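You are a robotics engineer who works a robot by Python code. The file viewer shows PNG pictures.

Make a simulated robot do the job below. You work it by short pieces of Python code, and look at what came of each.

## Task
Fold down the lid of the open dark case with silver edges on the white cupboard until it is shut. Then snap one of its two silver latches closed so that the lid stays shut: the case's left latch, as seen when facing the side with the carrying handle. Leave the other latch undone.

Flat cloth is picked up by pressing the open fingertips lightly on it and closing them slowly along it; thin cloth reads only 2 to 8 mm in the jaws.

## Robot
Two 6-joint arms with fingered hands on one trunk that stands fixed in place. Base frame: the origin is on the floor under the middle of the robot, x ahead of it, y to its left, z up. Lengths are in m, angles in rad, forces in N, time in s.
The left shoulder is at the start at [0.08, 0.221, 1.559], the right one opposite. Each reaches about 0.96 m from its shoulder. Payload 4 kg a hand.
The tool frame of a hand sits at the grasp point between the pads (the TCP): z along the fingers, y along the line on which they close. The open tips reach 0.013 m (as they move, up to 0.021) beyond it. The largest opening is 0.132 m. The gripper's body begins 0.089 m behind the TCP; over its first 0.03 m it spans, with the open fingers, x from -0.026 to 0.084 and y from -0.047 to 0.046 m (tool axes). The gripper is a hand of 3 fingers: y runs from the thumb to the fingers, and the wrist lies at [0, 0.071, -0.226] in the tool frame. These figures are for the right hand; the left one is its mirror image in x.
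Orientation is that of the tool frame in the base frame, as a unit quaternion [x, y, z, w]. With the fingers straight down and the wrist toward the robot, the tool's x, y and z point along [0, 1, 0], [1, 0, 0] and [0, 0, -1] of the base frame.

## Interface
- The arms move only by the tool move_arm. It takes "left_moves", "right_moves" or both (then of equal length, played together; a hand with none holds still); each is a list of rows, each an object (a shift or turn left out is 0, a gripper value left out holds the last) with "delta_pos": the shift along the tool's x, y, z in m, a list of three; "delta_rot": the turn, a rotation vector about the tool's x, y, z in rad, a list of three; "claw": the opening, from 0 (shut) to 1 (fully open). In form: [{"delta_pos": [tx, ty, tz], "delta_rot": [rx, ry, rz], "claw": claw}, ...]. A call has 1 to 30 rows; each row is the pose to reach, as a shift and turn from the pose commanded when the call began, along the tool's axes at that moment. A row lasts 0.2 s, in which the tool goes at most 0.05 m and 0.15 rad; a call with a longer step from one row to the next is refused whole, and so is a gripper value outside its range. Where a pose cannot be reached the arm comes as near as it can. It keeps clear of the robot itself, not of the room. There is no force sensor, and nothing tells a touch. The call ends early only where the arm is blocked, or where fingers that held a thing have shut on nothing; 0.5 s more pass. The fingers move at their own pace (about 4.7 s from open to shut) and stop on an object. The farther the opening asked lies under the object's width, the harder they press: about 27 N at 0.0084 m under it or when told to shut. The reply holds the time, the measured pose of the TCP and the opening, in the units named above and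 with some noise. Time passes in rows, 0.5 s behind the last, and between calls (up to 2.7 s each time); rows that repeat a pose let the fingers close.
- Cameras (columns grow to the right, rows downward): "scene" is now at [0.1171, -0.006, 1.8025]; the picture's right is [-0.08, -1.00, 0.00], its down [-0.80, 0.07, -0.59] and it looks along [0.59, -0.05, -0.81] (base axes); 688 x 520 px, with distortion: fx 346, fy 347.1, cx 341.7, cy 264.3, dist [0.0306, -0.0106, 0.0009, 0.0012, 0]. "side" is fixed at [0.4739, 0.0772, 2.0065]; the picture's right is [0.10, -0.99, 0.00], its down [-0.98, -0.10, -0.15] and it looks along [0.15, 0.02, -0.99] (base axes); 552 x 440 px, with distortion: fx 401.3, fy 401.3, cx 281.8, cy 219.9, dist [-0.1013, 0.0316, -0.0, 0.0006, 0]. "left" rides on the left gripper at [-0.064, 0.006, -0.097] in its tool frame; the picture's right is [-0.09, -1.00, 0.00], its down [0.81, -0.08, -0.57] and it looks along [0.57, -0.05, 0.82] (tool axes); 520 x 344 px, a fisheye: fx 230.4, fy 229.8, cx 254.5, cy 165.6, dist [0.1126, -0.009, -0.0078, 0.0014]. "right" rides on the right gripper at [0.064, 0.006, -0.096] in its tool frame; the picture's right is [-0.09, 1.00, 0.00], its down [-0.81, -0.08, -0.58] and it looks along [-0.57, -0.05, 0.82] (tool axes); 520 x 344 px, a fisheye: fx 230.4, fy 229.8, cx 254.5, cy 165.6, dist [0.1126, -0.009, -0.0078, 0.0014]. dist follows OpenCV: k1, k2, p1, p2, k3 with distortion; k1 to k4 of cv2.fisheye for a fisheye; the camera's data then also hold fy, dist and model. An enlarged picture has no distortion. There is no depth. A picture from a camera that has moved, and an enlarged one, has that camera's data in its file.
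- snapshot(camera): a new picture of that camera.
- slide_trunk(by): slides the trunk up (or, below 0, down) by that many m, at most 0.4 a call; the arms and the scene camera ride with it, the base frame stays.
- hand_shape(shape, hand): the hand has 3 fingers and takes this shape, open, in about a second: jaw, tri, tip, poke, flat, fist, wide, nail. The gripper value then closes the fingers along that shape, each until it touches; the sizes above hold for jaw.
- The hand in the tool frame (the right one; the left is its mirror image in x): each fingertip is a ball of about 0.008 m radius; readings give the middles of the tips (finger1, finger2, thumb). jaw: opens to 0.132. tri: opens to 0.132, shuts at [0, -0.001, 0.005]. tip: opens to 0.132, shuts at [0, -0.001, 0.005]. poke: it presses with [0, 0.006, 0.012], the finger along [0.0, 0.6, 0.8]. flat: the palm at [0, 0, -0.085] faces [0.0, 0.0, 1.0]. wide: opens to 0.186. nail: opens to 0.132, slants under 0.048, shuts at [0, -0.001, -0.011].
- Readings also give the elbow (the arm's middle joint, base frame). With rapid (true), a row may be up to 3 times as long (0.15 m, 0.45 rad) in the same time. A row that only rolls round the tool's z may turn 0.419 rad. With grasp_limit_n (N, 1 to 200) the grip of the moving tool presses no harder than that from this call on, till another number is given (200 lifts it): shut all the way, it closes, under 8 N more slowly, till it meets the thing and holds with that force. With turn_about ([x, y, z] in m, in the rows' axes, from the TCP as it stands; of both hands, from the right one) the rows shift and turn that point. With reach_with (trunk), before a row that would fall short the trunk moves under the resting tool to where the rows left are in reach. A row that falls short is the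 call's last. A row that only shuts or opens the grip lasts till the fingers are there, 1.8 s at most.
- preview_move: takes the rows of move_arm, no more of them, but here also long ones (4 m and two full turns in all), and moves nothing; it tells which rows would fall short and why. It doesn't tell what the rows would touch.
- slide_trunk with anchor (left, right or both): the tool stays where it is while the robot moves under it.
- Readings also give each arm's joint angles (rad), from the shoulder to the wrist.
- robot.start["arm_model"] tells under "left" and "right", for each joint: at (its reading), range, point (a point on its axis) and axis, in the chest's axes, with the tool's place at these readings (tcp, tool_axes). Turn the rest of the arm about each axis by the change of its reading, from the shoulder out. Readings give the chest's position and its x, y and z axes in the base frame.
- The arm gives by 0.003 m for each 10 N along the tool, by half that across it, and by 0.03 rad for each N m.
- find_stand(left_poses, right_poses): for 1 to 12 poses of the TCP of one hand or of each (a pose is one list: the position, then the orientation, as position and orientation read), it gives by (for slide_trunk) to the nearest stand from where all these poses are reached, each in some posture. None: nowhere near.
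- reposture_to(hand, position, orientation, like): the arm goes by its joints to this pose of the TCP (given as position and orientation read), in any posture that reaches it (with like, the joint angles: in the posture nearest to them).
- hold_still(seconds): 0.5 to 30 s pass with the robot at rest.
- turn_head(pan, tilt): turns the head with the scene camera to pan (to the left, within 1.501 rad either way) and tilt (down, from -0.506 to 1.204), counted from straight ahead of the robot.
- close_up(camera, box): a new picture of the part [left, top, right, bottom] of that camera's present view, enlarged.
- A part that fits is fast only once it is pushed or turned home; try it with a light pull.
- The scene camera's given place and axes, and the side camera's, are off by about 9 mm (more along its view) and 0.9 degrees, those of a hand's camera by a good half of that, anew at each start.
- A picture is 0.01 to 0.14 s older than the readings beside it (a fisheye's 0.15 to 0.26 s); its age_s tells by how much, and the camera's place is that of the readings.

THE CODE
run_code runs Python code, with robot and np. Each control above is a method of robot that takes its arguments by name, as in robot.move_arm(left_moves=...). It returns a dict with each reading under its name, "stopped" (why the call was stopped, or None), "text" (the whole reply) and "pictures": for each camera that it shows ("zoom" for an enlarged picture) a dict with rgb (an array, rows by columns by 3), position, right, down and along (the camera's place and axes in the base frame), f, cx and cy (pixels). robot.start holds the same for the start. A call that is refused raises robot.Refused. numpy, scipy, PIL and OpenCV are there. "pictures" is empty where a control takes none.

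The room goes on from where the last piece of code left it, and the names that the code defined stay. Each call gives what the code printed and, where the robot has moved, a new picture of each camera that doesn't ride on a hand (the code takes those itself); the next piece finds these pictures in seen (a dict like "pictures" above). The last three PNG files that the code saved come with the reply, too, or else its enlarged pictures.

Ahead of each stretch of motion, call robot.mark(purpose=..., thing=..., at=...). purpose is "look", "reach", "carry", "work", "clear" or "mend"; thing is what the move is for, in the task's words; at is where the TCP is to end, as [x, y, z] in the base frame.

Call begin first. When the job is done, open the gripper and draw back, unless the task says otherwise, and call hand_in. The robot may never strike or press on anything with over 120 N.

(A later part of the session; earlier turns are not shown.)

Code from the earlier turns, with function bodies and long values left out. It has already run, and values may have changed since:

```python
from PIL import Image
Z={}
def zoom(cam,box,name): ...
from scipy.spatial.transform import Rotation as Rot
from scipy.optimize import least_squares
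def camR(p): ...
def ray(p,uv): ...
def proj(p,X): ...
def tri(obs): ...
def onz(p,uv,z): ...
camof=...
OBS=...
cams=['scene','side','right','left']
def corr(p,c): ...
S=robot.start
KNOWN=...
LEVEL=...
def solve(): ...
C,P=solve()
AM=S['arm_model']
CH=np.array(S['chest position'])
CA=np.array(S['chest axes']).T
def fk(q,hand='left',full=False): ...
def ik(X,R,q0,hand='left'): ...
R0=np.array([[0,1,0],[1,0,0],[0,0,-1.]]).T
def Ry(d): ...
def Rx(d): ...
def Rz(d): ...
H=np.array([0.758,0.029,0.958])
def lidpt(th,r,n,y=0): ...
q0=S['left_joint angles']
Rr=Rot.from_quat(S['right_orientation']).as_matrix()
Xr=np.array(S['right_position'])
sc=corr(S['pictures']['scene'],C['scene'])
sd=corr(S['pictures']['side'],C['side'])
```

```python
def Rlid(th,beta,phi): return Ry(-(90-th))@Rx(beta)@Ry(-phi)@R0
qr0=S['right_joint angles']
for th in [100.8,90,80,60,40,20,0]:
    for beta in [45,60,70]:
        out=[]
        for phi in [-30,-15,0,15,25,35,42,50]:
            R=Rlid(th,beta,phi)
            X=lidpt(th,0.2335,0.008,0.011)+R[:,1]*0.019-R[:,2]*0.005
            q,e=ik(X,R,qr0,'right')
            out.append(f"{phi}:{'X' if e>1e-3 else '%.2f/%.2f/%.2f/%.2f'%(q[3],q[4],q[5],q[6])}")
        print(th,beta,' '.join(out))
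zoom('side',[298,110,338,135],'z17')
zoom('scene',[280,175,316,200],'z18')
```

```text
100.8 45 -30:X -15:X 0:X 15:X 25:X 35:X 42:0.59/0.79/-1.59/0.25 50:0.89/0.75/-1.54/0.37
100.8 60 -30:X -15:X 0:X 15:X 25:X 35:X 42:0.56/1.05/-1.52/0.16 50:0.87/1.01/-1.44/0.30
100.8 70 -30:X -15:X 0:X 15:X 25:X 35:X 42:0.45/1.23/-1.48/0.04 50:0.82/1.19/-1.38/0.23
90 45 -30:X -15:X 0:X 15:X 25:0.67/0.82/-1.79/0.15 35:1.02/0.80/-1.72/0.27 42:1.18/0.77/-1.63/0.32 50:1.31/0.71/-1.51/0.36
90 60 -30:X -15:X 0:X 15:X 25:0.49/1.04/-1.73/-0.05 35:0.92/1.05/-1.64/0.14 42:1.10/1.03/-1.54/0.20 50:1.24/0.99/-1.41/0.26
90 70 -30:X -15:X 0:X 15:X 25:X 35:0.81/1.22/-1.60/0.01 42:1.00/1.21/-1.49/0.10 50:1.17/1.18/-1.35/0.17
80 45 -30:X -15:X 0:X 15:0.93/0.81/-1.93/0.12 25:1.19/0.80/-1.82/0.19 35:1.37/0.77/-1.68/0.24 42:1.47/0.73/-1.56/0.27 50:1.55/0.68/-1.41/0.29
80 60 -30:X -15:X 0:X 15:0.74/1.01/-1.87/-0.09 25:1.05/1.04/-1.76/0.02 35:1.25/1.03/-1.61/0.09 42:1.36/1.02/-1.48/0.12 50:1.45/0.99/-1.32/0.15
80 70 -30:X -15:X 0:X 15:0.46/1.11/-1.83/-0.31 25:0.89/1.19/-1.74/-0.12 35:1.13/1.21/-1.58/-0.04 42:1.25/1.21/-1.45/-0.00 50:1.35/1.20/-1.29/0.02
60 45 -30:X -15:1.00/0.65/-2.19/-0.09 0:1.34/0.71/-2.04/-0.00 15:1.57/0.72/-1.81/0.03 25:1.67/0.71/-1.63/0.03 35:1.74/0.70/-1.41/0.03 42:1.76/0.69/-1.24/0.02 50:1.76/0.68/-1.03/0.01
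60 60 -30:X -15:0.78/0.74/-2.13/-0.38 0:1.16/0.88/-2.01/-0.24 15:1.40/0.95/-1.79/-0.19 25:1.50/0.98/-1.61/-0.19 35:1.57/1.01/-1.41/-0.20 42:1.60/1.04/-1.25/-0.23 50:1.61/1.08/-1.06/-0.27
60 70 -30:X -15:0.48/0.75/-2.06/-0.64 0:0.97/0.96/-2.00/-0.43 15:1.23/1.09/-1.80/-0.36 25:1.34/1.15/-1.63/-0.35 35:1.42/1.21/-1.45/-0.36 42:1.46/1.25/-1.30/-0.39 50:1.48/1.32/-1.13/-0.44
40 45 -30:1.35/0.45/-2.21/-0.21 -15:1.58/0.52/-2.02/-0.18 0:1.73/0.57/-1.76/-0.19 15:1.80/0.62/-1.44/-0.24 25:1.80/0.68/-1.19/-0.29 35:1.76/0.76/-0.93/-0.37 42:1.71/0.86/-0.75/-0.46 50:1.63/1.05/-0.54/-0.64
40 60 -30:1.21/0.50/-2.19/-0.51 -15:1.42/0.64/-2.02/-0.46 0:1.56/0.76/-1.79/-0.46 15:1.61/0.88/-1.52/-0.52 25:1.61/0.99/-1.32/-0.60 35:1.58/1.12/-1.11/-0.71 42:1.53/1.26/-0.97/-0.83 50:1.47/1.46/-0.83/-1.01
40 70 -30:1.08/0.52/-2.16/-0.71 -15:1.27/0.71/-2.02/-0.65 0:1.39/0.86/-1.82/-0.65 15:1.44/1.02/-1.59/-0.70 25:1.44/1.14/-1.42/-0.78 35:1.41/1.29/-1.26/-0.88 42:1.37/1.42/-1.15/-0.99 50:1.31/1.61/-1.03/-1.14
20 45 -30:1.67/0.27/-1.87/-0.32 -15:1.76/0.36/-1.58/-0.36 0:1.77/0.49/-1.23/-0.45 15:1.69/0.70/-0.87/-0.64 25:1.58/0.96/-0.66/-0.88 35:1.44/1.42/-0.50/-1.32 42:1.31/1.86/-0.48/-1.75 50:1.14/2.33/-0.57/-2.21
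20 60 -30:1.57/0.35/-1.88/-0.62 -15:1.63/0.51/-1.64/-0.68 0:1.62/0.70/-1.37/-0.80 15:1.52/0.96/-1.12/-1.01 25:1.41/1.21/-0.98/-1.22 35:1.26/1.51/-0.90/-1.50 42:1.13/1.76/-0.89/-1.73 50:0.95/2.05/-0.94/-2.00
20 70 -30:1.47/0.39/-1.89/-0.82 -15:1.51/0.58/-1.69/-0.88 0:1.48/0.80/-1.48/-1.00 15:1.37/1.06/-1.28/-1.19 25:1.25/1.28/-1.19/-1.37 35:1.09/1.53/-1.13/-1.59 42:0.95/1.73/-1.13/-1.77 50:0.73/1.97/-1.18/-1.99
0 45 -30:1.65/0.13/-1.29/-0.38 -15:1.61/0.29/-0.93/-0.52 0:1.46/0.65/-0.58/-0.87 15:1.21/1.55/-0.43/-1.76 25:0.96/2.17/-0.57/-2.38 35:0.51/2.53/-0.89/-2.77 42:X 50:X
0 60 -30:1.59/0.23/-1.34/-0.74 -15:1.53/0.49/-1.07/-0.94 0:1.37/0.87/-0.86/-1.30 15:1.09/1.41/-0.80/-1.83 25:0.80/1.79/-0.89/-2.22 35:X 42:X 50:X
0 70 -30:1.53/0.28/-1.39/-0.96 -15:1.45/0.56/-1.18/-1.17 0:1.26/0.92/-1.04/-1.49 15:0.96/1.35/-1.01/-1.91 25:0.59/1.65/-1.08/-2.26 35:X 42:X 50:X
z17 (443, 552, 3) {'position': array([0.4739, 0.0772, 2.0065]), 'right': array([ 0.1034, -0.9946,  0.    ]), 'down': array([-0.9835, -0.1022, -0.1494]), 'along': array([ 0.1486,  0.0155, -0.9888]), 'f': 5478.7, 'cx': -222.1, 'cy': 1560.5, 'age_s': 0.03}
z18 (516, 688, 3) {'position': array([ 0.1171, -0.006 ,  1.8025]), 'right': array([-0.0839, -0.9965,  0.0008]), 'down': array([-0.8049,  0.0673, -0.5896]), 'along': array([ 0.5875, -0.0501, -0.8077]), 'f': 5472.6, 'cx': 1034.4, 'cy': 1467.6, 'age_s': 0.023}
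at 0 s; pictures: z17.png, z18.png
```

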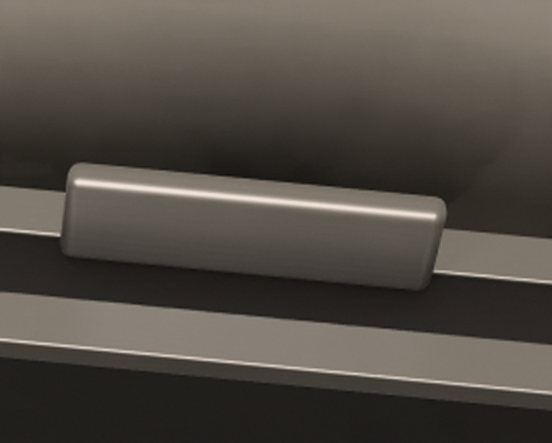

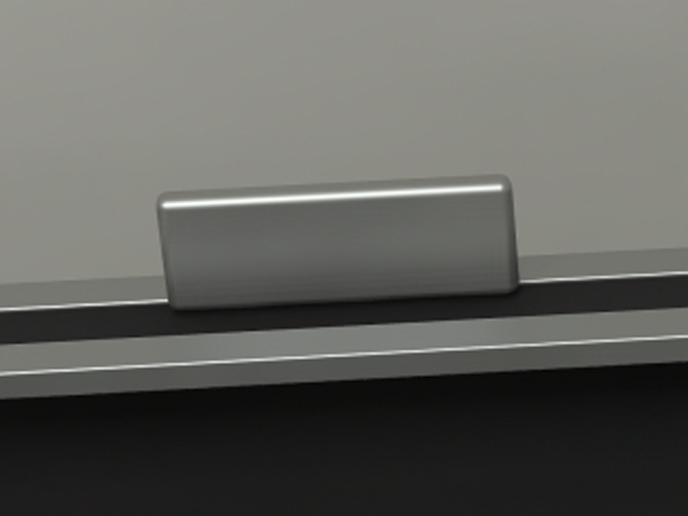

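```python
from scipy.spatial.transform import Slerp
from scipy.interpolate import PchipInterpolator as Pch
CMD={'left':[np.array(S['left_position']),R0.copy()],'right':[np.array(S['right_position']),R0.copy()]}
def rows(hand,poses):
    X0,Rc=CMD[hand]; out=[]
    for p in poses:
        d={'delta_pos':(Rc.T@(p[0]-X0)).tolist(),'delta_rot':Rot.from_matrix(Rc.T@p[1]).as_rotvec().tolist()}
        if len(p)>2 and p[2] is not None: d['claw']=float(p[2])
        out.append(d)
    return out
def steps(hand,poses):
    L=[CMD[hand]]+list(poses)
    return max(np.linalg.norm(b[0]-a[0]) for a,b in zip(L,L[1:])),max(Rot.from_matrix(a[1].T@b[1]).magnitude() for a,b in zip(L,L[1:]))
LAST=S
def pose(hand,r=None):
    r=r or LAST; return np.array(r[hand+'_position']),Rot.from_quat(r[hand+'_orientation']).as_matrix()
def tips(hand,r=None):
    r=r or LAST; X,R=pose(hand,r); return X+np.array(r[hand+'_fingertips'])@R.T
def report(hand):
    X,R=pose(hand); print('t',LAST['clock'],'stopped',LAST['stopped'],'chest',LAST['chest position'])
    print(hand,'pos',X,'err',X-CMD[hand][0],'roterr',Rot.from_matrix(R@CMD[hand][1].T).as_rotvec(),'gap',LAST[hand+'_finger_gap'],'\n tips',LAST[hand+'_fingertips'],'q',LAST[hand+'_joint angles']); print(tips(hand))
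def go(hand,poses,**kw):
    global LAST
    LAST=robot.move_arm(**{hand+'_moves':rows(hand,poses)},**kw)
    CMD[hand]=[poses[-1][0].copy(),poses[-1][1].copy()]
    report(hand)
    if LAST['stopped']: print(LAST['text'])
    return LAST
def bez(Ps,s):
    Ps=[np.array(p,float) for p in Ps]
    while len(Ps)>1: Ps=[a*(1-s)+b*s for a,b in zip(Ps,Ps[1:])]
    return Ps[0]
def ease(t): return t*t*(3-2*t)
def slerp(Ra,Rb,s): return Ra@Rot.from_rotvec(Rot.from_matrix(Ra.T@Rb).as_rotvec()*s).as_matrix()
def lidco(X,th):
    t=np.radians(th); d=np.atleast_2d(X)-H
    return np.c_[d@[-np.cos(t),0,np.sin(t)],d@[np.sin(t),0,np.cos(t)],d[:,1]]
g0=0.036
Rg=Rlid(100.8,55,45)
Xpre=lidpt(100.8,0.272,0.018,0.0)-Rg[:,2]*0.005
X0=CMD['right'][0]; N=18
path=[]
for i in range(1,N+1):
    s=ease(i/N)
    path.append((bez([X0,X0+[0.03,0.02,0.13],Xpre+[-0.08,-0.08,0.0],Xpre],s),slerp(R0,Rg,s),g0/0.132))
q=qr0
for p in path:
    q,e=ik(p[0],p[1],q,'right'); _,_,J=fk(q,'right',True)
    print(p[0],np.round(q,2),round(e,4),'wrist',J[5],'elbow',J[3])
print(steps('right',path))
print(robot.preview_move(right_moves=rows('right',path))['text'])
```

```text
[ 0.6002 -0.2198  0.9472] [ 0.    0.68  0.    0.64  0.01 -2.02  0.  ] 0.0 wrist [ 0.6698 -0.2219  1.1731] elbow [ 0.3471 -0.2214  1.2928]
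[ 0.6028 -0.2179  0.9571] [ 0.01  0.66  0.    0.72  0.03 -2.06  0.  ] 0.0 wrist [ 0.6691 -0.2257  1.1839] elbow [ 0.3406 -0.2231  1.2864]
[ 0.6074 -0.214   0.9729] [ 0.02  0.64  0.    0.81  0.07 -2.11  0.01] 0.0 wrist [ 0.6686 -0.2307  1.2006] elbow [ 0.3338 -0.2252  1.2801]
[ 0.6145 -0.2072  0.9936] [ 0.02  0.62  0.    0.91  0.13 -2.15  0.03] 0.0 wrist [ 0.6686 -0.2355  1.222 ] elbow [ 0.3288 -0.2271  1.2757]
[ 0.6246 -0.1969  1.0183] [ 0.03  0.61  0.    0.99  0.2  -2.19  0.06] 0.0 wrist [ 0.6698 -0.2389  1.2465] elbow [ 0.3269 -0.2285  1.2741]
[ 0.6376 -0.1827  1.046 ] [ 0.03  0.62  0.    1.06  0.29 -2.22  0.12] 0.0 wrist [ 0.6725 -0.2398  1.2728] elbow [ 0.3285 -0.2289  1.2755]
[ 0.6537 -0.1647  1.0753] [ 0.03  0.63  0.    1.1   0.39 -2.22  0.18] 0.0 wrist [ 0.6767 -0.2377  1.299 ] elbow [ 0.3332 -0.2281  1.2796]
[ 0.6723 -0.1434  1.1047] [ 0.02  0.66  0.    1.13  0.5  -2.21  0.25] 0.0 wrist [ 0.6824 -0.2324  1.3235] elbow [ 0.3404 -0.2259  1.2862]
[ 0.6927 -0.1196  1.1328] [ 0.01  0.69  0.    1.14  0.59 -2.17  0.32] 0.0 wrist [ 0.6894 -0.2242  1.3448] elbow [ 0.3489 -0.2224  1.2946]
[ 0.7142 -0.0947  1.1583] [-0.01  0.73  0.    1.12  0.68 -2.11  0.37] 0.0 wrist [ 0.6972 -0.2137  1.3618] elbow [ 0.3579 -0.2177  1.3041]
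[ 0.7358 -0.0698  1.1799] [-0.03  0.76  0.    1.09  0.74 -2.03  0.4 ] 0.0 wrist [ 0.7053 -0.2018  1.3736] elbow [ 0.3665 -0.2122  1.3139]
[ 0.7565 -0.0462  1.1971] [-0.05  0.79  0.    1.05  0.79 -1.94  0.42] 0.0 wrist [ 0.7132 -0.1893  1.3801] elbow [ 0.3742 -0.2063  1.3234]
[ 0.7754 -0.025   1.2095] [-0.07  0.82  0.    1.    0.84 -1.85  0.42] 0.0 wrist [ 0.7205 -0.1774  1.3817] elbow [ 0.3807 -0.2005  1.3322]
[ 0.7919 -0.007   1.2176] [-0.08  0.85  0.    0.95  0.87 -1.76  0.4 ] 0.0 wrist [ 0.7268 -0.1666  1.3794] elbow [ 0.3861 -0.1953  1.34  ]
[0.8053 0.0073 1.2221] [-0.1   0.87  0.    0.89  0.9  -1.69  0.38] 0.0 wrist [ 0.7318 -0.1577  1.3745] elbow [ 0.3904 -0.1909  1.3467]
[0.8152 0.0176 1.2239] [-0.11  0.89  0.    0.84  0.93 -1.63  0.35] 0.0 wrist [ 0.7354 -0.1511  1.369 ] elbow [ 0.3937 -0.1876  1.3521]
[0.8214 0.0239 1.2244] [-0.11  0.9   0.    0.81  0.94 -1.59  0.33] 0.0 wrist [ 0.7377 -0.147   1.3647] elbow [ 0.3958 -0.1855  1.3557]
[0.8236 0.0261 1.2245] [-0.11  0.9   0.    0.79  0.95 -1.57  0.32] 0.0 wrist [ 0.7385 -0.1456  1.363 ] elbow [ 0.3966 -0.1847  1.3571]
(np.float64(0.04209764797477553), 0.09277923206159913)
right hand would fall short: row 2, 3, 4, 5, 6, 7, 8, 9, 10, 11, 12, 13, 14, 15, 16, 17 (row 2: joint 5 at its end (1 is at the shoulder); short by 0.012 m and 0.035 rad; another posture of the arm reaches the last pose; with reach_with the robot looks for a place from which the rows are in reach)
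right fingertips at the last pose, as now bent (base frame): [[0.884, -0.007, 1.251], [0.881, -0.021, 1.232], [0.767, 0.071, 1.203]]
at 0 s; pictures: scene, side
```

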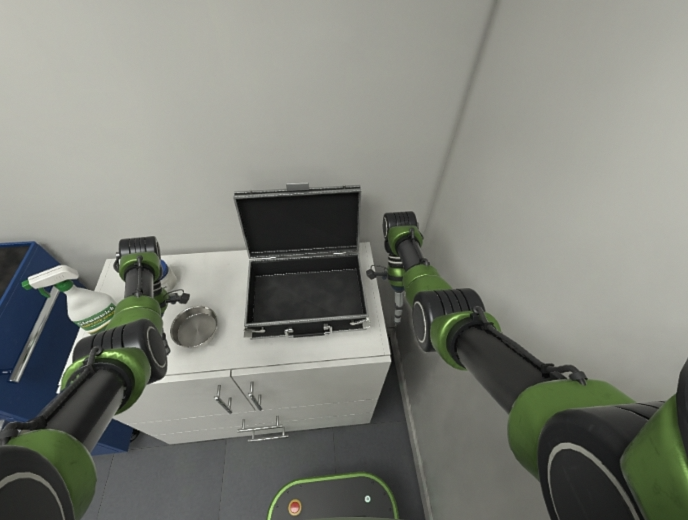

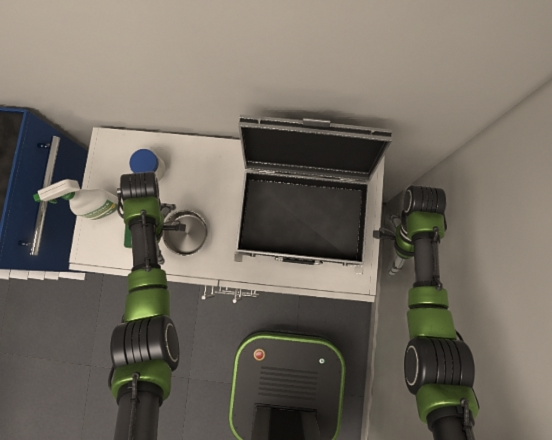

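```python
def handpts(gap,hand='right'):
    h=gap/2+0.008; f=gap/0.132; out=[]
    chain=np.array([[h,0.005],[0.023*(1-f)+0.068*f,-0.016],[0.036*(1-f)+0.055*f,-0.049],[0.033,-0.095]])
    for x,sg in ((0.012,1),(-0.012,1),(0,-1)):
        for k,(a,b) in enumerate(zip(chain,chain[1:])):
            for s in np.linspace(0,1,6):
                y,z=a+(b-a)*s; out.append([x,sg*y,z,[0.008+0.001*s,0.009+0.002*s,0.012][k]])
    out+=[[0,0,-0.125,0.046],[0.064,0.006,-0.096,0.014],[0.074,0.006,-0.112,0.02],[0.05,0.006,-0.12,0.012],[0,0.03,-0.175,0.04],[0,0.071,-0.226,0.06]]
    out=np.array(out)
    if hand=='left': out[:,0]*=-1
    return out
def boxd(Q,lo,hi):
    d=np.maximum(np.array(lo)-Q,Q-np.array(hi)); return np.linalg.norm(np.maximum(d,0),axis=1)+np.minimum(d.max(1),0)
def clear(X,R,gap,th,hand='right',hp=None):
    hp=handpts(gap,hand) if hp is None else hp; W=X+hp[:,:3]@R.T; L=lidco(W,th); r=hp[:,3]
    D={'lid':boxd(L,[0,0,-.169],[.2196,.0275,.169])-r,'tab':boxd(L,[.218,.018,-.03],[.2405,.0235,.03])-r,
       'base':boxd(W,[.537,-.141,.86],[.758,.198,.957])-r,'wall':0.878-W[:,0]-r,'side':W[:,1]+0.38-r,'top':boxd(W,[.44,-.2,0],[.875,.69,.862])-r}
    return {k:(round(float(v.min()),4),int(v.argmin())) for k,v in D.items()}
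qa=np.array(AM['right']['at']); qa,_=ik(X0,R0,qa,'right'); qb,_=ik(Xpre,Rg,q,'right')
N=18; path=[]
for i in range(1,N+1):
    s=ease(i/N)
    w=np.array([s**1.6,s,s,s,s**1.7,s,s])
    qq=qa+(qb-qa)*w+np.array([0,0.0,0,0.55,0,0.0,0])*4*s*(1-s)
    X,R=fk(qq,'right'); path.append((X,R,g0/0.132))
    print(X,R[:,2],clear(X,R,max(g0,0.132-0.028*(0.2*i-0.4)),100.8))
print(steps('right',path))
print(robot.preview_move(right_moves=rows('right',path))['text'])
```

```text
[ 0.6088 -0.2205  0.9498] [ 0.0268 -0.0015 -0.9997] {'lid': (0.0877, 59), 'tab': (0.2019, 59), 'base': (0.0591, 3), 'wall': (0.1443, 59), 'side': (0.0996, 59), 'top': (0.0752, 36)}
[ 0.6341 -0.2204  0.9677] [ 0.1009 -0.004  -0.9949] {'lid': (0.0779, 0), 'tab': (0.1989, 59), 'base': (0.0613, 0), 'wall': (0.1361, 59), 'side': (0.0999, 59), 'top': (0.0873, 36)}
[ 0.6699 -0.2188  0.9974] [ 0.2101 -0.004  -0.9777] {'lid': (0.0651, 0), 'tab': (0.1971, 59), 'base': (0.0711, 36), 'wall': (0.1262, 59), 'side': (0.1007, 59), 'top': (0.1089, 36)}
[ 0.7098 -0.2148  1.0379] [ 0.3391  0.0021 -0.9408] {'lid': (0.0571, 2), 'tab': (0.1771, 56), 'base': (0.0808, 36), 'wall': (0.0938, 0), 'side': (0.1022, 59), 'top': (0.1405, 36)}
[ 0.748  -0.2074  1.0863] [ 0.4711  0.0173 -0.8819] {'lid': (0.0499, 8), 'tab': (0.1572, 56), 'base': (0.105, 36), 'wall': (0.0613, 0), 'side': (0.1045, 59), 'top': (0.1811, 36)}
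[ 0.7806 -0.1962  1.1384] [ 0.5913  0.0433 -0.8053] {'lid': (0.0423, 1), 'tab': (0.1474, 56), 'base': (0.1409, 36), 'wall': (0.0353, 0), 'side': (0.1077, 59), 'top': (0.2275, 36)}
[ 0.8056 -0.1808  1.1889] [ 0.6891  0.0809 -0.7201] {'lid': (0.0348, 36), 'tab': (0.152, 56), 'base': (0.1825, 36), 'wall': (0.0171, 0), 'side': (0.1118, 59), 'top': (0.2746, 36)}
[ 0.8233 -0.1616  1.2331] [ 0.7594  0.1293 -0.6376] {'lid': (0.012, 36), 'tab': (0.1449, 36), 'base': (0.2251, 36), 'wall': (0.0055, 0), 'side': (0.1168, 59), 'top': (0.3177, 36)}
[ 0.8349 -0.139   1.2674] [ 0.8019  0.1865 -0.5676] {'lid': (0.0416, 36), 'tab': (0.1214, 36), 'base': (0.2621, 36), 'wall': (-0.0016, 18), 'side': (0.1225, 59), 'top': (0.3528, 36)}
[ 0.8421 -0.1141  1.2898] [ 0.8192  0.2494 -0.5165] {'lid': (0.0679, 36), 'tab': (0.1043, 36), 'base': (0.2885, 36), 'wall': (-0.0062, 18), 'side': (0.1289, 59), 'top': (0.3776, 36)}
[ 0.846  -0.0879  1.2999] [ 0.8154  0.3144 -0.4861] {'lid': (0.0824, 36), 'tab': (0.0901, 36), 'base': (0.3031, 36), 'wall': (-0.0089, 18), 'side': (0.136, 59), 'top': (0.3914, 36)}
[ 0.8471 -0.0619  1.2989] [ 0.795   0.3778 -0.4746] {'lid': (0.0863, 36), 'tab': (0.0764, 36), 'base': (0.3069, 36), 'wall': (-0.0096, 18), 'side': (0.1436, 59), 'top': (0.3951, 36)}
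[ 0.8456 -0.0374  1.2891] [ 0.7629  0.4359 -0.4775] {'lid': (0.0814, 36), 'tab': (0.063, 36), 'base': (0.302, 36), 'wall': (-0.0078, 18), 'side': (0.1512, 59), 'top': (0.3904, 36)}
[ 0.8417 -0.0158  1.2736] [ 0.7243  0.486  -0.4892] {'lid': (0.0706, 36), 'tab': (0.0515, 36), 'base': (0.2912, 36), 'wall': (-0.0033, 18), 'side': (0.1585, 59), 'top': (0.3802, 36)}
[0.8361 0.002  1.2561] [ 0.685   0.5261 -0.504 ] {'lid': (0.0572, 36), 'tab': (0.0395, 36), 'base': (0.2778, 36), 'wall': (0.0025, 0), 'side': (0.1648, 59), 'top': (0.3676, 36)}
[0.8301 0.0151 1.24  ] [ 0.6508  0.5553 -0.5178] {'lid': (0.0444, 36), 'tab': (0.0292, 36), 'base': (0.2649, 36), 'wall': (0.0092, 0), 'side': (0.1698, 59), 'top': (0.3555, 36)}
[0.8254 0.0233 1.2287] [ 0.6272  0.5731 -0.5274] {'lid': (0.0354, 36), 'tab': (0.0229, 36), 'base': (0.2559, 36), 'wall': (0.0153, 0), 'side': (0.173, 59), 'top': (0.3468, 36)}
[0.8236 0.0261 1.2245] [ 0.6186  0.5792 -0.5309] {'lid': (0.0326, 36), 'tab': (0.0205, 36), 'base': (0.2532, 36), 'wall': (0.019, 0), 'side': (0.1741, 59), 'top': (0.344, 36)}
(np.float64(0.062429921857852906), 0.14730826929615243)
every row is in reach
right fingertips at the last pose, as now bent (base frame): [[0.884, -0.007, 1.251], [0.881, -0.021, 1.232], [0.767, 0.071, 1.203]]
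at 0 s; pictures: scene, side
```

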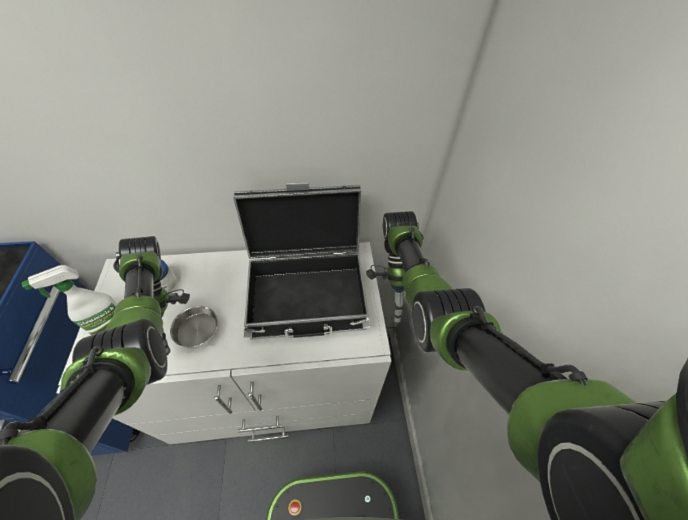

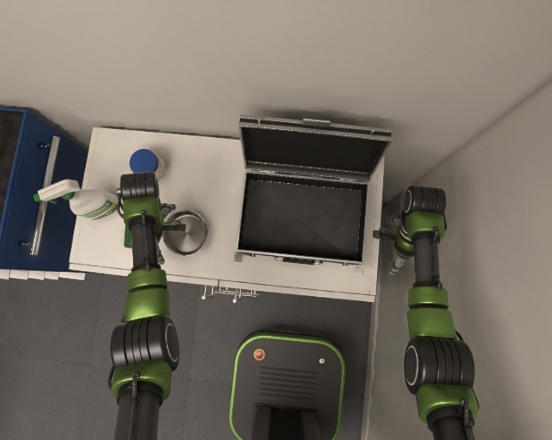

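```python
N=19; path=[]
for i in range(1,N+1):
    s=ease(i/N)
    path.append((bez([X0,X0+[0.04,0.01,0.13],Xpre+[-0.07,-0.08,0.03],Xpre],s),Ry(-19*4*s**0.85*(1-s)**1.3)@slerp(R0,Rg,s),g0/0.132))
q=qr0
for i,p in enumerate(path):
    q,e=ik(p[0],p[1],q,'right')
    print(p[0],np.round(q,2),{k:v[0] for k,v in clear(p[0],p[1],max(g0,0.132-0.028*(0.2*i-0.2)),100.8).items()})
print(steps('right',path))
print(robot.preview_move(right_moves=rows('right',path))['text'])
```

```text
[ 0.6004 -0.2201  0.9468] [ 0.    0.66  0.    0.7   0.01 -2.02  0.  ] {'lid': 0.0949, 'tab': 0.2077, 'base': 0.0588, 'wall': 0.1526, 'side': 0.0981, 'top': 0.0723}
[ 0.6033 -0.2191  0.9559] [ 0.01  0.59  0.    0.85  0.03 -2.05 -0.  ] {'lid': 0.0973, 'tab': 0.2175, 'base': 0.059, 'wall': 0.1628, 'side': 0.0939, 'top': 0.0767}
[ 0.6084 -0.2165  0.9704] [ 0.02  0.53  0.    1.01  0.06 -2.07  0.  ] {'lid': 0.0964, 'tab': 0.231, 'base': 0.0606, 'wall': 0.1753, 'side': 0.0884, 'top': 0.0854}
[ 0.6158 -0.2116  0.9899] [ 0.03  0.48  0.    1.15  0.11 -2.08  0.01] {'lid': 0.0948, 'tab': 0.2454, 'base': 0.0594, 'wall': 0.1862, 'side': 0.0827, 'top': 0.0991}
[ 0.6259 -0.2035  1.0137] [ 0.04  0.45  0.    1.26  0.17 -2.08  0.02] {'lid': 0.0904, 'tab': 0.2454, 'base': 0.0564, 'wall': 0.18, 'side': 0.0782, 'top': 0.1184}
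[ 0.6386 -0.1917  1.0409] [ 0.04  0.43  0.    1.35  0.25 -2.08  0.05] {'lid': 0.0829, 'tab': 0.2359, 'base': 0.0618, 'wall': 0.1714, 'side': 0.076, 'top': 0.1425}
[ 0.6538 -0.1762  1.0703] [ 0.04  0.44  0.    1.41  0.33 -2.07  0.08] {'lid': 0.0722, 'tab': 0.2074, 'base': 0.0787, 'wall': 0.1602, 'side': 0.0766, 'top': 0.1702}
[ 0.6712 -0.1571  1.1005] [ 0.03  0.46  0.    1.44  0.41 -2.06  0.12] {'lid': 0.0597, 'tab': 0.1775, 'base': 0.105, 'wall': 0.1466, 'side': 0.0804, 'top': 0.2}
[ 0.6903 -0.1351  1.1301] [ 0.02  0.51  0.    1.43  0.5  -2.03  0.18] {'lid': 0.048, 'tab': 0.1482, 'base': 0.1352, 'wall': 0.131, 'side': 0.0874, 'top': 0.2302}
[ 0.7103 -0.1113  1.1573] [ 0.    0.56  0.    1.4   0.58 -2.    0.23] {'lid': 0.0346, 'tab': 0.1213, 'base': 0.1641, 'wall': 0.1139, 'side': 0.0969, 'top': 0.2591}
[ 0.7305 -0.0868  1.181 ] [-0.02  0.61  0.    1.34  0.66 -1.96  0.28] {'lid': 0.0248, 'tab': 0.0953, 'base': 0.1901, 'wall': 0.0964, 'side': 0.1082, 'top': 0.2851}
[ 0.75   -0.0628  1.2   ] [-0.04  0.67  0.    1.27  0.72 -1.91  0.32] {'lid': 0.0288, 'tab': 0.0734, 'base': 0.2118, 'wall': 0.0792, 'side': 0.1206, 'top': 0.3068}
[ 0.7681 -0.0404  1.2139] [-0.06  0.73  0.    1.18  0.78 -1.85  0.35] {'lid': 0.0386, 'tab': 0.0586, 'base': 0.2286, 'wall': 0.0632, 'side': 0.133, 'top': 0.3236}
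[ 0.7843 -0.0206  1.2226] [-0.07  0.78  0.    1.09  0.83 -1.79  0.37] {'lid': 0.0462, 'tab': 0.0486, 'base': 0.24, 'wall': 0.0493, 'side': 0.1446, 'top': 0.335}
[ 0.798  -0.004   1.2269] [-0.09  0.82  0.    1.    0.87 -1.72  0.37] {'lid': 0.0392, 'tab': 0.0384, 'base': 0.247, 'wall': 0.0377, 'side': 0.1547, 'top': 0.3417}
[0.8089 0.0091 1.2277] [-0.1   0.86  0.    0.92  0.9  -1.67  0.36] {'lid': 0.0353, 'tab': 0.0323, 'base': 0.2509, 'wall': 0.029, 'side': 0.163, 'top': 0.3445}
[0.8169 0.0185 1.2266] [-0.11  0.89  0.    0.85  0.93 -1.62  0.34] {'lid': 0.0335, 'tab': 0.0272, 'base': 0.2526, 'wall': 0.0233, 'side': 0.169, 'top': 0.345}
[0.8219 0.0242 1.2251] [-0.11  0.9   0.    0.81  0.94 -1.59  0.33] {'lid': 0.033, 'tab': 0.022, 'base': 0.2534, 'wall': 0.0206, 'side': 0.1728, 'top': 0.3446}
[0.8236 0.0261 1.2245] [-0.11  0.9   0.    0.79  0.95 -1.57  0.32] {'lid': 0.0337, 'tab': 0.0199, 'base': 0.2543, 'wall': 0.0212, 'side': 0.1741, 'top': 0.3448}
(np.float64(0.04143167929318622), 0.10065159973964893)
right hand would fall short: row 2, 3, 4, 5, 6, 7, 8, 9, 10, 11, 12, 13, 14, 15, 16, 17 (row 2: joint 5 at its end (1 is at the shoulder); short by 0.012 m and 0.07 rad; another posture of the arm reaches the last pose; with reach_with the robot looks for a place from which the rows are in reach)
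right fingertips at the last pose, as now bent (base frame): [[0.884, -0.007, 1.251], [0.881, -0.021, 1.232], [0.767, 0.071, 1.203]]
at 0 s; pictures: scene, side
```

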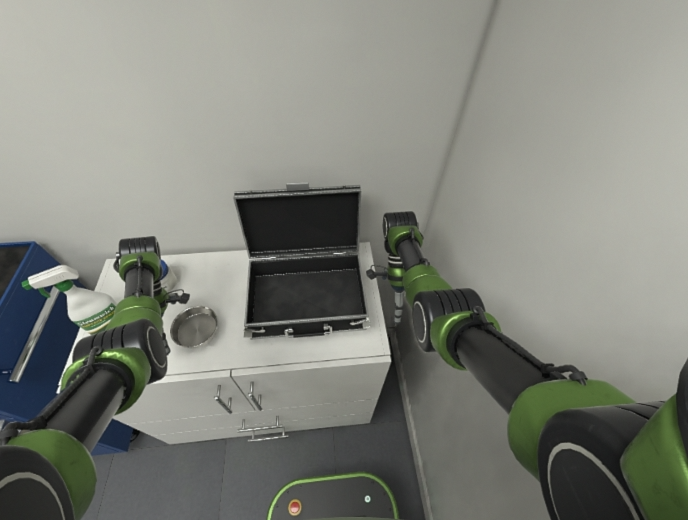

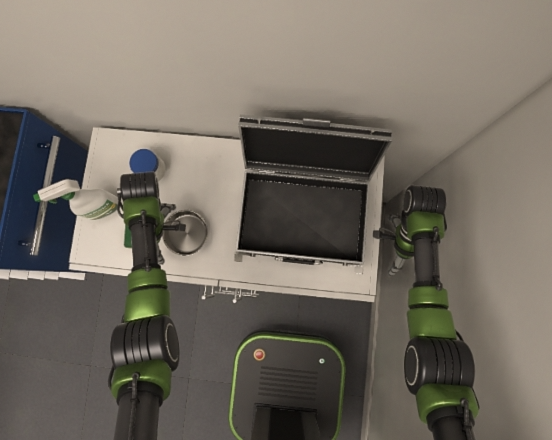

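```python
from scipy.optimize import brentq
N=19; path=[]; q=qa.copy()
for i in range(1,N+1):
    s=ease(i/N)
    X=bez([X0,X0+[0.09,0.015,0.10],Xpre+[-0.09,-0.10,0.045],Xpre],s)
    tq=qa[5]+(qb[5]-qa[5])*(0.45*s**0.6+0.55*s**2)
    f=lambda a: ik(X,Ry(-a)@slerp(R0,Rg,s),q,'right')[0][5]-tq
    a=0 if i==N else brentq(f,-3 if i>1 else -1,45)
    R=Ry(-a)@slerp(R0,Rg,s); q,_=ik(X,R,q,'right'); path.append((X,R,g0/0.132))
    print(round(a,1),X,np.round(q,2),{k:v[0] for k,v in clear(X,R,max(g0,0.132-0.028*(0.2*i-0.4)),100.8).items()})
print(steps('right',path))
print(robot.preview_move(right_moves=rows('right',path))['text'])
```

```text
11.5 [ 0.6016 -0.22    0.9461] [ 0.    0.48  0.    1.02  0.01 -1.99 -0.  ] {'lid': 0.0973, 'tab': 0.2327, 'base': 0.0592, 'wall': 0.1922, 'side': 0.0982, 'top': 0.0585}
Traceback (most recent call last):
  File "code13", line 9, in <module>
    a=0 if i==N else brentq(f,-3 if i>1 else -1,45)
                     ~~~~~~^^^^^^^^^^^^^^^^^^^^^^^^
ValueError: f(a) and f(b) must have different signs
at 0 s; pictures: none, as the robot has not moved
```

```python
def planj(hand,qa,qb,N,gapf,th,margin,extra=None,w_rot=0.12):
    idx=[0,1,3,4,5,6]; ss=[ease(i/N) for i in range(N+1)]
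    def qs(v):
        c1=qa+(qb-qa)/3; c2=qa+2*(qb-qa)/3; c1[idx]+=v[:6]; c2[idx]+=v[6:]
        return [bez([qa,c1,c2,qb],s) for s in ss]
    def res(v):
        Q=qs(v); F=[fk(q,hand) for q in Q]; r=[]
        for i in range(1,N+1):
            ds=np.sqrt(ss[i]-ss[i-1])
            r+=list((F[i][0]-F[i-1][0])/ds)+list(w_rot*Rot.from_matrix(F[i][1]@F[i-1][1].T).as_rotvec()/ds)
            r.append(30*max(0,(qa[5]+0.25*ss[i])-Q[i][5]))
            hp=handpts(gapf(i),hand); W=F[i][0]+hp[:,:3]@F[i][1].T; L=lidco(W,th); rr=hp[:,3]
            ds_=[boxd(L,[0,0,-.169],[.23,.0275,.169])-rr,boxd(L,[.218,.018,-.03],[.2405,.0235,.03])-rr,boxd(W,[.51,-.145,.86],[.758,.2,.957])-rr,0.878-W[:,0]-rr,W[:,1]+0.38-rr,boxd(W,[.44,-.2,0],[.875,.69,.862])-rr]
            if extra: ds_+=extra(W,rr)
            r+=[20*max(0,margin(ss[i])-d.min()) for d in ds_]
        return np.array(r)
    s=least_squares(res,np.zeros(12),max_nfev=40)
    return qs(s.x)[1:]
N=19; gapf=lambda i:max(g0,0.132-0.028*max(0,0.2*i-0.4))
Q=planj('right',qa,qb,N,gapf,100.8,lambda s:0.018+0.022*min(1,(1-s)*5))
path=[(*fk(q,'right'),g0/0.132) for q in Q]
path=[(X,Rot.from_matrix(R).as_matrix(),c) for X,R,c in path]
for i,(q,p) in enumerate(zip(Q,path)): print(p[0],np.round(q,2),{k:v[0] for k,v in clear(p[0],p[1],gapf(i+1),100.8).items()})
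print(steps('right',path))
print(robot.preview_move(right_moves=rows('right',path))['text'])
```

```text
[ 0.6014 -0.2202  0.9445] [ 0.    0.7   0.    0.61  0.01 -2.   -0.01] {'lid': 0.0905, 'tab': 0.2055, 'base': 0.0585, 'wall': 0.1472, 'side': 0.0971, 'top': 0.0706}
[ 0.6074 -0.2193  0.9472] [ 0.01  0.69  0.    0.63  0.03 -1.99 -0.03] {'lid': 0.0941, 'tab': 0.2107, 'base': 0.0582, 'wall': 0.1462, 'side': 0.0903, 'top': 0.0724}
[ 0.6173 -0.2174  0.9524] [ 0.03  0.68  0.    0.67  0.07 -1.98 -0.05] {'lid': 0.0877, 'tab': 0.2186, 'base': 0.0569, 'wall': 0.1455, 'side': 0.0809, 'top': 0.0741}
[ 0.6309 -0.2139  0.961 ] [ 0.05  0.67  0.    0.73  0.12 -1.97 -0.06] {'lid': 0.0789, 'tab': 0.2281, 'base': 0.0555, 'wall': 0.1461, 'side': 0.0709, 'top': 0.0781}
[ 0.6474 -0.2082  0.9745] [ 0.06  0.64  0.    0.82  0.18 -1.96 -0.06] {'lid': 0.07, 'tab': 0.2325, 'base': 0.0533, 'wall': 0.1491, 'side': 0.0621, 'top': 0.0866}
[ 0.6647 -0.1996  0.9943] [ 0.07  0.6   0.    0.94  0.26 -1.94 -0.03] {'lid': 0.0606, 'tab': 0.2205, 'base': 0.0433, 'wall': 0.1435, 'side': 0.0564, 'top': 0.1019}
[ 0.6801 -0.1873  1.0213] [ 0.08  0.55  0.    1.08  0.35 -1.93  0.03] {'lid': 0.0512, 'tab': 0.2088, 'base': 0.0421, 'wall': 0.1325, 'side': 0.0549, 'top': 0.1251}
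[ 0.691  -0.171   1.0548] [ 0.07  0.5   0.    1.23  0.45 -1.91  0.1 ] {'lid': 0.0429, 'tab': 0.2002, 'base': 0.0621, 'wall': 0.1264, 'side': 0.0579, 'top': 0.1561}
[ 0.6968 -0.151   1.092 ] [ 0.06  0.46  0.    1.37  0.55 -1.89  0.18] {'lid': 0.0395, 'tab': 0.1723, 'base': 0.0976, 'wall': 0.1255, 'side': 0.0647, 'top': 0.1926}
[ 0.6991 -0.1282  1.1291] [ 0.05  0.43  0.    1.48  0.64 -1.86  0.27] {'lid': 0.0446, 'tab': 0.1494, 'base': 0.1358, 'wall': 0.1275, 'side': 0.0745, 'top': 0.2308}
[ 0.7017 -0.1039  1.1621] [ 0.02  0.42  0.    1.55  0.73 -1.83  0.35] {'lid': 0.0511, 'tab': 0.1319, 'base': 0.1711, 'wall': 0.1284, 'side': 0.086, 'top': 0.2661}
[ 0.7088 -0.0794  1.188 ] [ 0.    0.44  0.    1.56  0.81 -1.79  0.41] {'lid': 0.0522, 'tab': 0.1136, 'base': 0.2001, 'wall': 0.1238, 'side': 0.0986, 'top': 0.2951}
[ 0.7232 -0.0557  1.2061] [-0.02  0.49  0.    1.51  0.86 -1.76  0.45] {'lid': 0.0494, 'tab': 0.093, 'base': 0.2212, 'wall': 0.1114, 'side': 0.1121, 'top': 0.3162}
[ 0.7445 -0.0334  1.2169] [-0.05  0.56  0.    1.41  0.91 -1.71  0.46] {'lid': 0.0434, 'tab': 0.0707, 'base': 0.2349, 'wall': 0.0916, 'side': 0.1264, 'top': 0.3299}
[ 0.7693 -0.0134  1.2222] [-0.07  0.64  0.    1.26  0.93 -1.67  0.44] {'lid': 0.0404, 'tab': 0.0468, 'base': 0.2426, 'wall': 0.0683, 'side': 0.1407, 'top': 0.3376}
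[0.7926 0.0033 1.2242] [-0.09  0.74  0.    1.1   0.95 -1.63  0.41] {'lid': 0.0397, 'tab': 0.0295, 'base': 0.2466, 'wall': 0.0465, 'side': 0.1539, 'top': 0.3413}
[0.8101 0.0158 1.2246] [-0.1   0.82  0.    0.95  0.95 -1.6   0.37] {'lid': 0.0326, 'tab': 0.0253, 'base': 0.2499, 'wall': 0.0307, 'side': 0.1646, 'top': 0.3431}
[0.8203 0.0235 1.2245] [-0.11  0.88  0.    0.84  0.95 -1.58  0.34] {'lid': 0.0324, 'tab': 0.0224, 'base': 0.2526, 'wall': 0.0224, 'side': 0.1716, 'top': 0.344}
[0.8236 0.0261 1.2245] [-0.11  0.9   0.    0.79  0.95 -1.57  0.32] {'lid': 0.0337, 'tab': 0.0199, 'base': 0.2543, 'wall': 0.0212, 'side': 0.1741, 'top': 0.3448}
(np.float64(0.043616477356551664), 0.13361232740676474)
every row is in reach
right fingertips at the last pose, as now bent (base frame): [[0.884, -0.007, 1.251], [0.881, -0.021, 1.232], [0.767, 0.071, 1.203]]
at 0 s; pictures: scene, side
```

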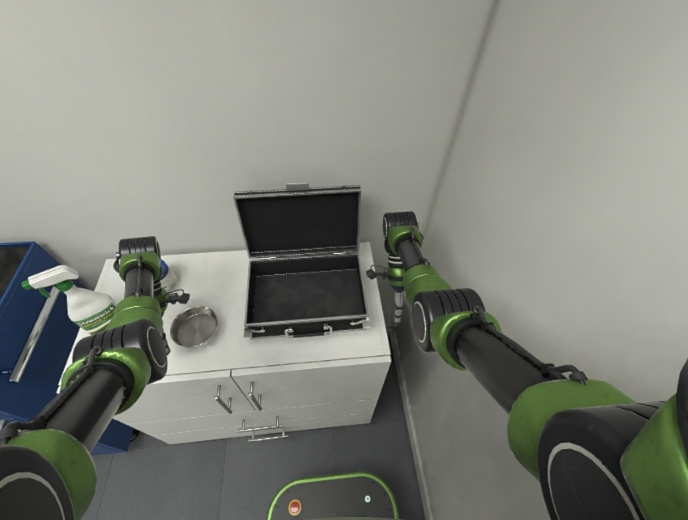

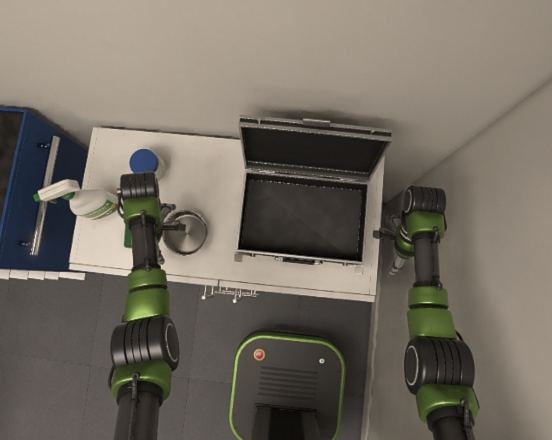

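```python
robot.mark(purpose='reach',thing='lid of the case',at=path[-1][0].tolist())
go('right',path)
def snap(cam,name):
    r=robot.snapshot(camera=cam); Z[name]=r['pictures'][cam]; camof[name]=cam
    im=Image.fromarray(Z[name]['rgb']); im.resize((im.width*2,im.height*2),Image.LANCZOS).save(name+'.png'); return r
def zoom(cam,box,name):
    r=robot.close_up(camera=cam,box=box); Z[name]=r['pictures']['zoom']; camof[name]=cam
    Image.fromarray(Z[name]['rgb']).save(name+'.png'); return r
A1=LAST
r=snap('right','r1'); print(r.keys()); zoom('scene',[265,140,365,215],'a1'); zoom('side',[280,85,370,157],'a2');
```

```text
t 5.2 stopped None chest [0.0064, 0.0011, 1.559]
right pos [0.8234 0.0271 1.2261] err [-0.0002  0.001   0.0016] roterr [0.0026 0.0013 0.0025] gap 0.0367 
 tips [[0.012, 0.0255, 0.0043], [-0.012, 0.0254, 0.0048], [-0.0002, -0.0268, 0.0039]] q [-0.113, 0.883, 0.0, 0.846, 0.953, -1.593, 0.347]
[[0.8476 0.0217 1.2402]
 [0.8441 0.0084 1.2206]
 [0.8051 0.0447 1.2168]]
dict_keys(['stopped', 'text', 'taken', 'pictures'])
at 5 s; pictures: scene, side, r1.png, a1.png, a2.png
```

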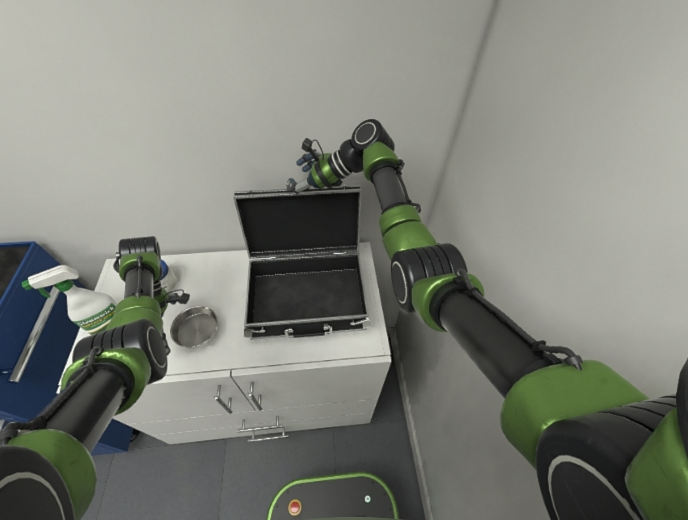

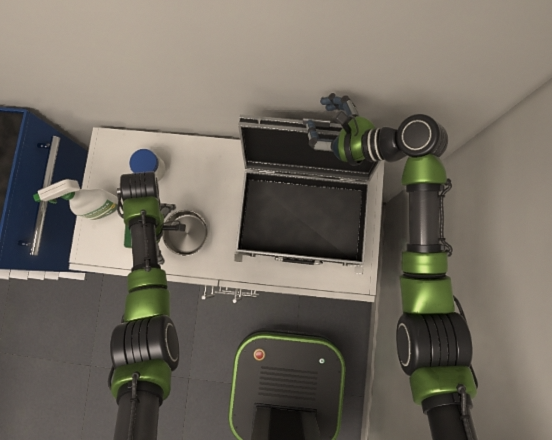

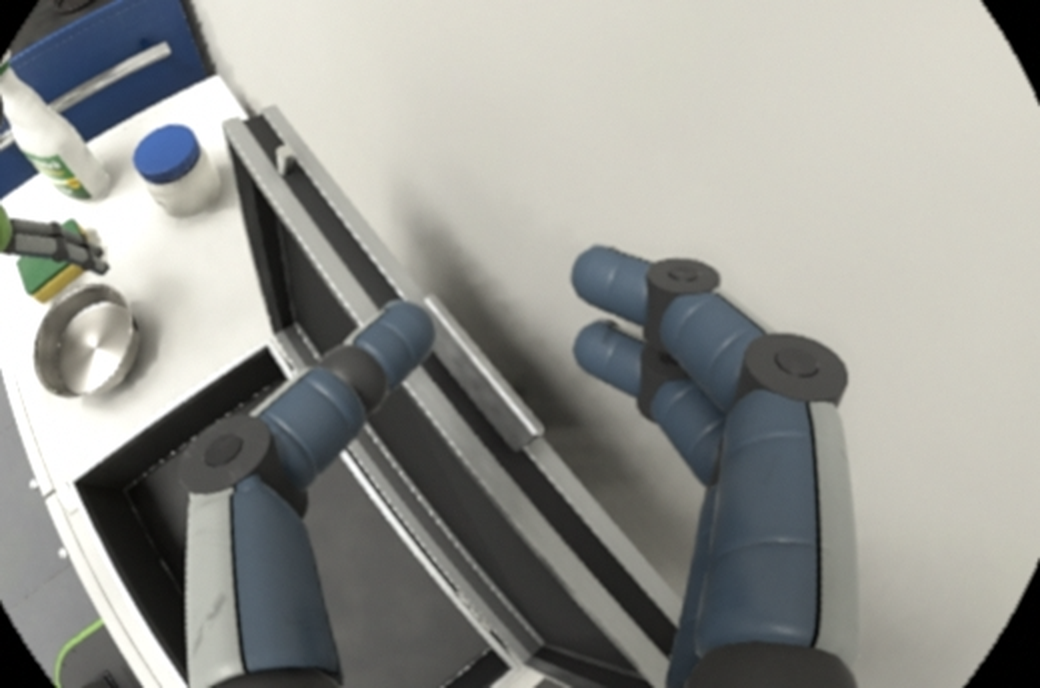

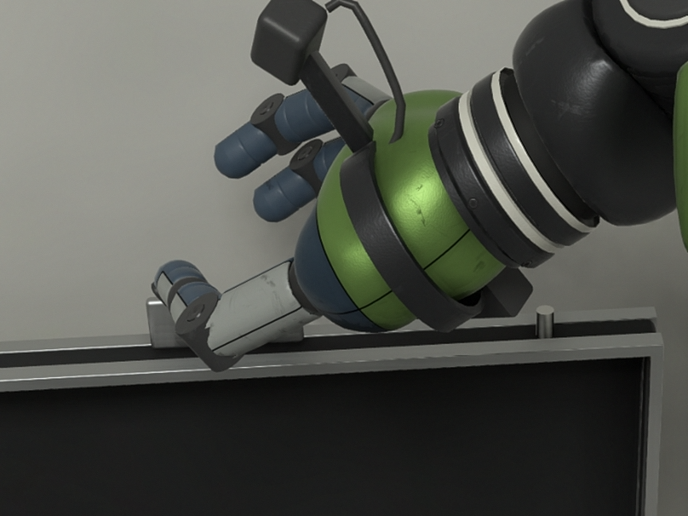

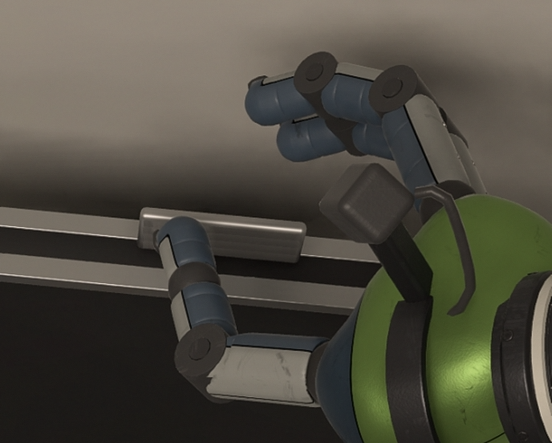

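```python
zoom('right',[170,110,340,240],'a3'); zoom('right',[15,25,195,255],'a4')
for n in ['a1','a2','a3','a4']:
    p=corr(Z[n],C[camof[n]]); print(n,Z[n]['f'],'tips',np.round(proj(p,tips('right',A1)),1).tolist(), 'rad',0.008*p['f']/np.linalg.norm(tips('right',A1)[0]-p['position']))
    print({k:np.round(proj(p,P[k])[0],1).tolist() for k in ['tabL','tabR','lidL','lidLo','pinL','pinR','lidR','BL','FL','bowl','cBL']})
```

```text
a1 2383.2 tips [[232.1, 144.0], [271.9, 191.0], [177.0, 271.6]] rad 20.368882552629575
{'tabL': [146.8, 299.7], 'tabR': [300.5, 292.5], 'lidL': [-218.2, 392.7], 'lidLo': [-209.7, 353.4], 'pinL': [-99.4, 344.1], 'pinR': [545.6, 310.5], 'lidR': [663.1, 344.7], 'BL': [-110.2, 823.2], 'FL': [-143.1, 1272.3], 'bowl': [-462.9, 1306.4], 'cBL': [-1078.5, 814.6]}
a2 2401.4 tips [[267.5, 88.1], [299.1, 126.8], [182.6, 227.6]] rad 22.559206549720667
{'tabL': [142.2, 211.3], 'tabR': [306.1, 225.5], 'lidL': [-249.1, 249.9], 'lidLo': [-239.6, 185.0], 'pinL': [-122.1, 214.8], 'pinR': [563.1, 281.6], 'lidR': [679.1, 339.0], 'BL': [-208.7, 523.5], 'FL': [-264.6, 1007.4], 'bowl': [-557.6, 900.7], 'cBL': [-1148.2, 250.7]}
a3 666.5 tips [[397.1, 144.3], [393.5, 255.0], [109.2, 229.2]] rad 45.95855934375792
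{'tabL': [130.9, 189.2], 'tabR': [297.0, 388.5], 'lidL': [-232.0, -112.2], 'lidLo': [-133.5, -131.2], 'pinL': [-104.1, -44.7], 'pinR': [563.2, 798.3], 'lidR': [664.3, 1060.0], 'BL': [-119.5, 244.2], 'FL': [-606.7, 525.7], 'bowl': [-479.1, 264.1], 'cBL': [-254.1, -214.2]}
a4 341.8 tips [[655.9, 285.2], [654.0, 341.9], [508.2, 328.7]] rad 23.56884558694142
{'tabL': [519.3, 308.2], 'tabR': [604.5, 410.4], 'lidL': [333.3, 153.6], 'lidLo': [383.8, 143.9], 'pinL': [398.8, 188.2], 'pinR': [741.1, 620.5], 'lidR': [792.9, 754.7], 'BL': [390.9, 336.4], 'FL': [141.1, 480.7], 'bowl': [206.6, 346.6], 'cBL': [321.9, 101.3]}
at 5 s; pictures: a3.png, a4.png
```

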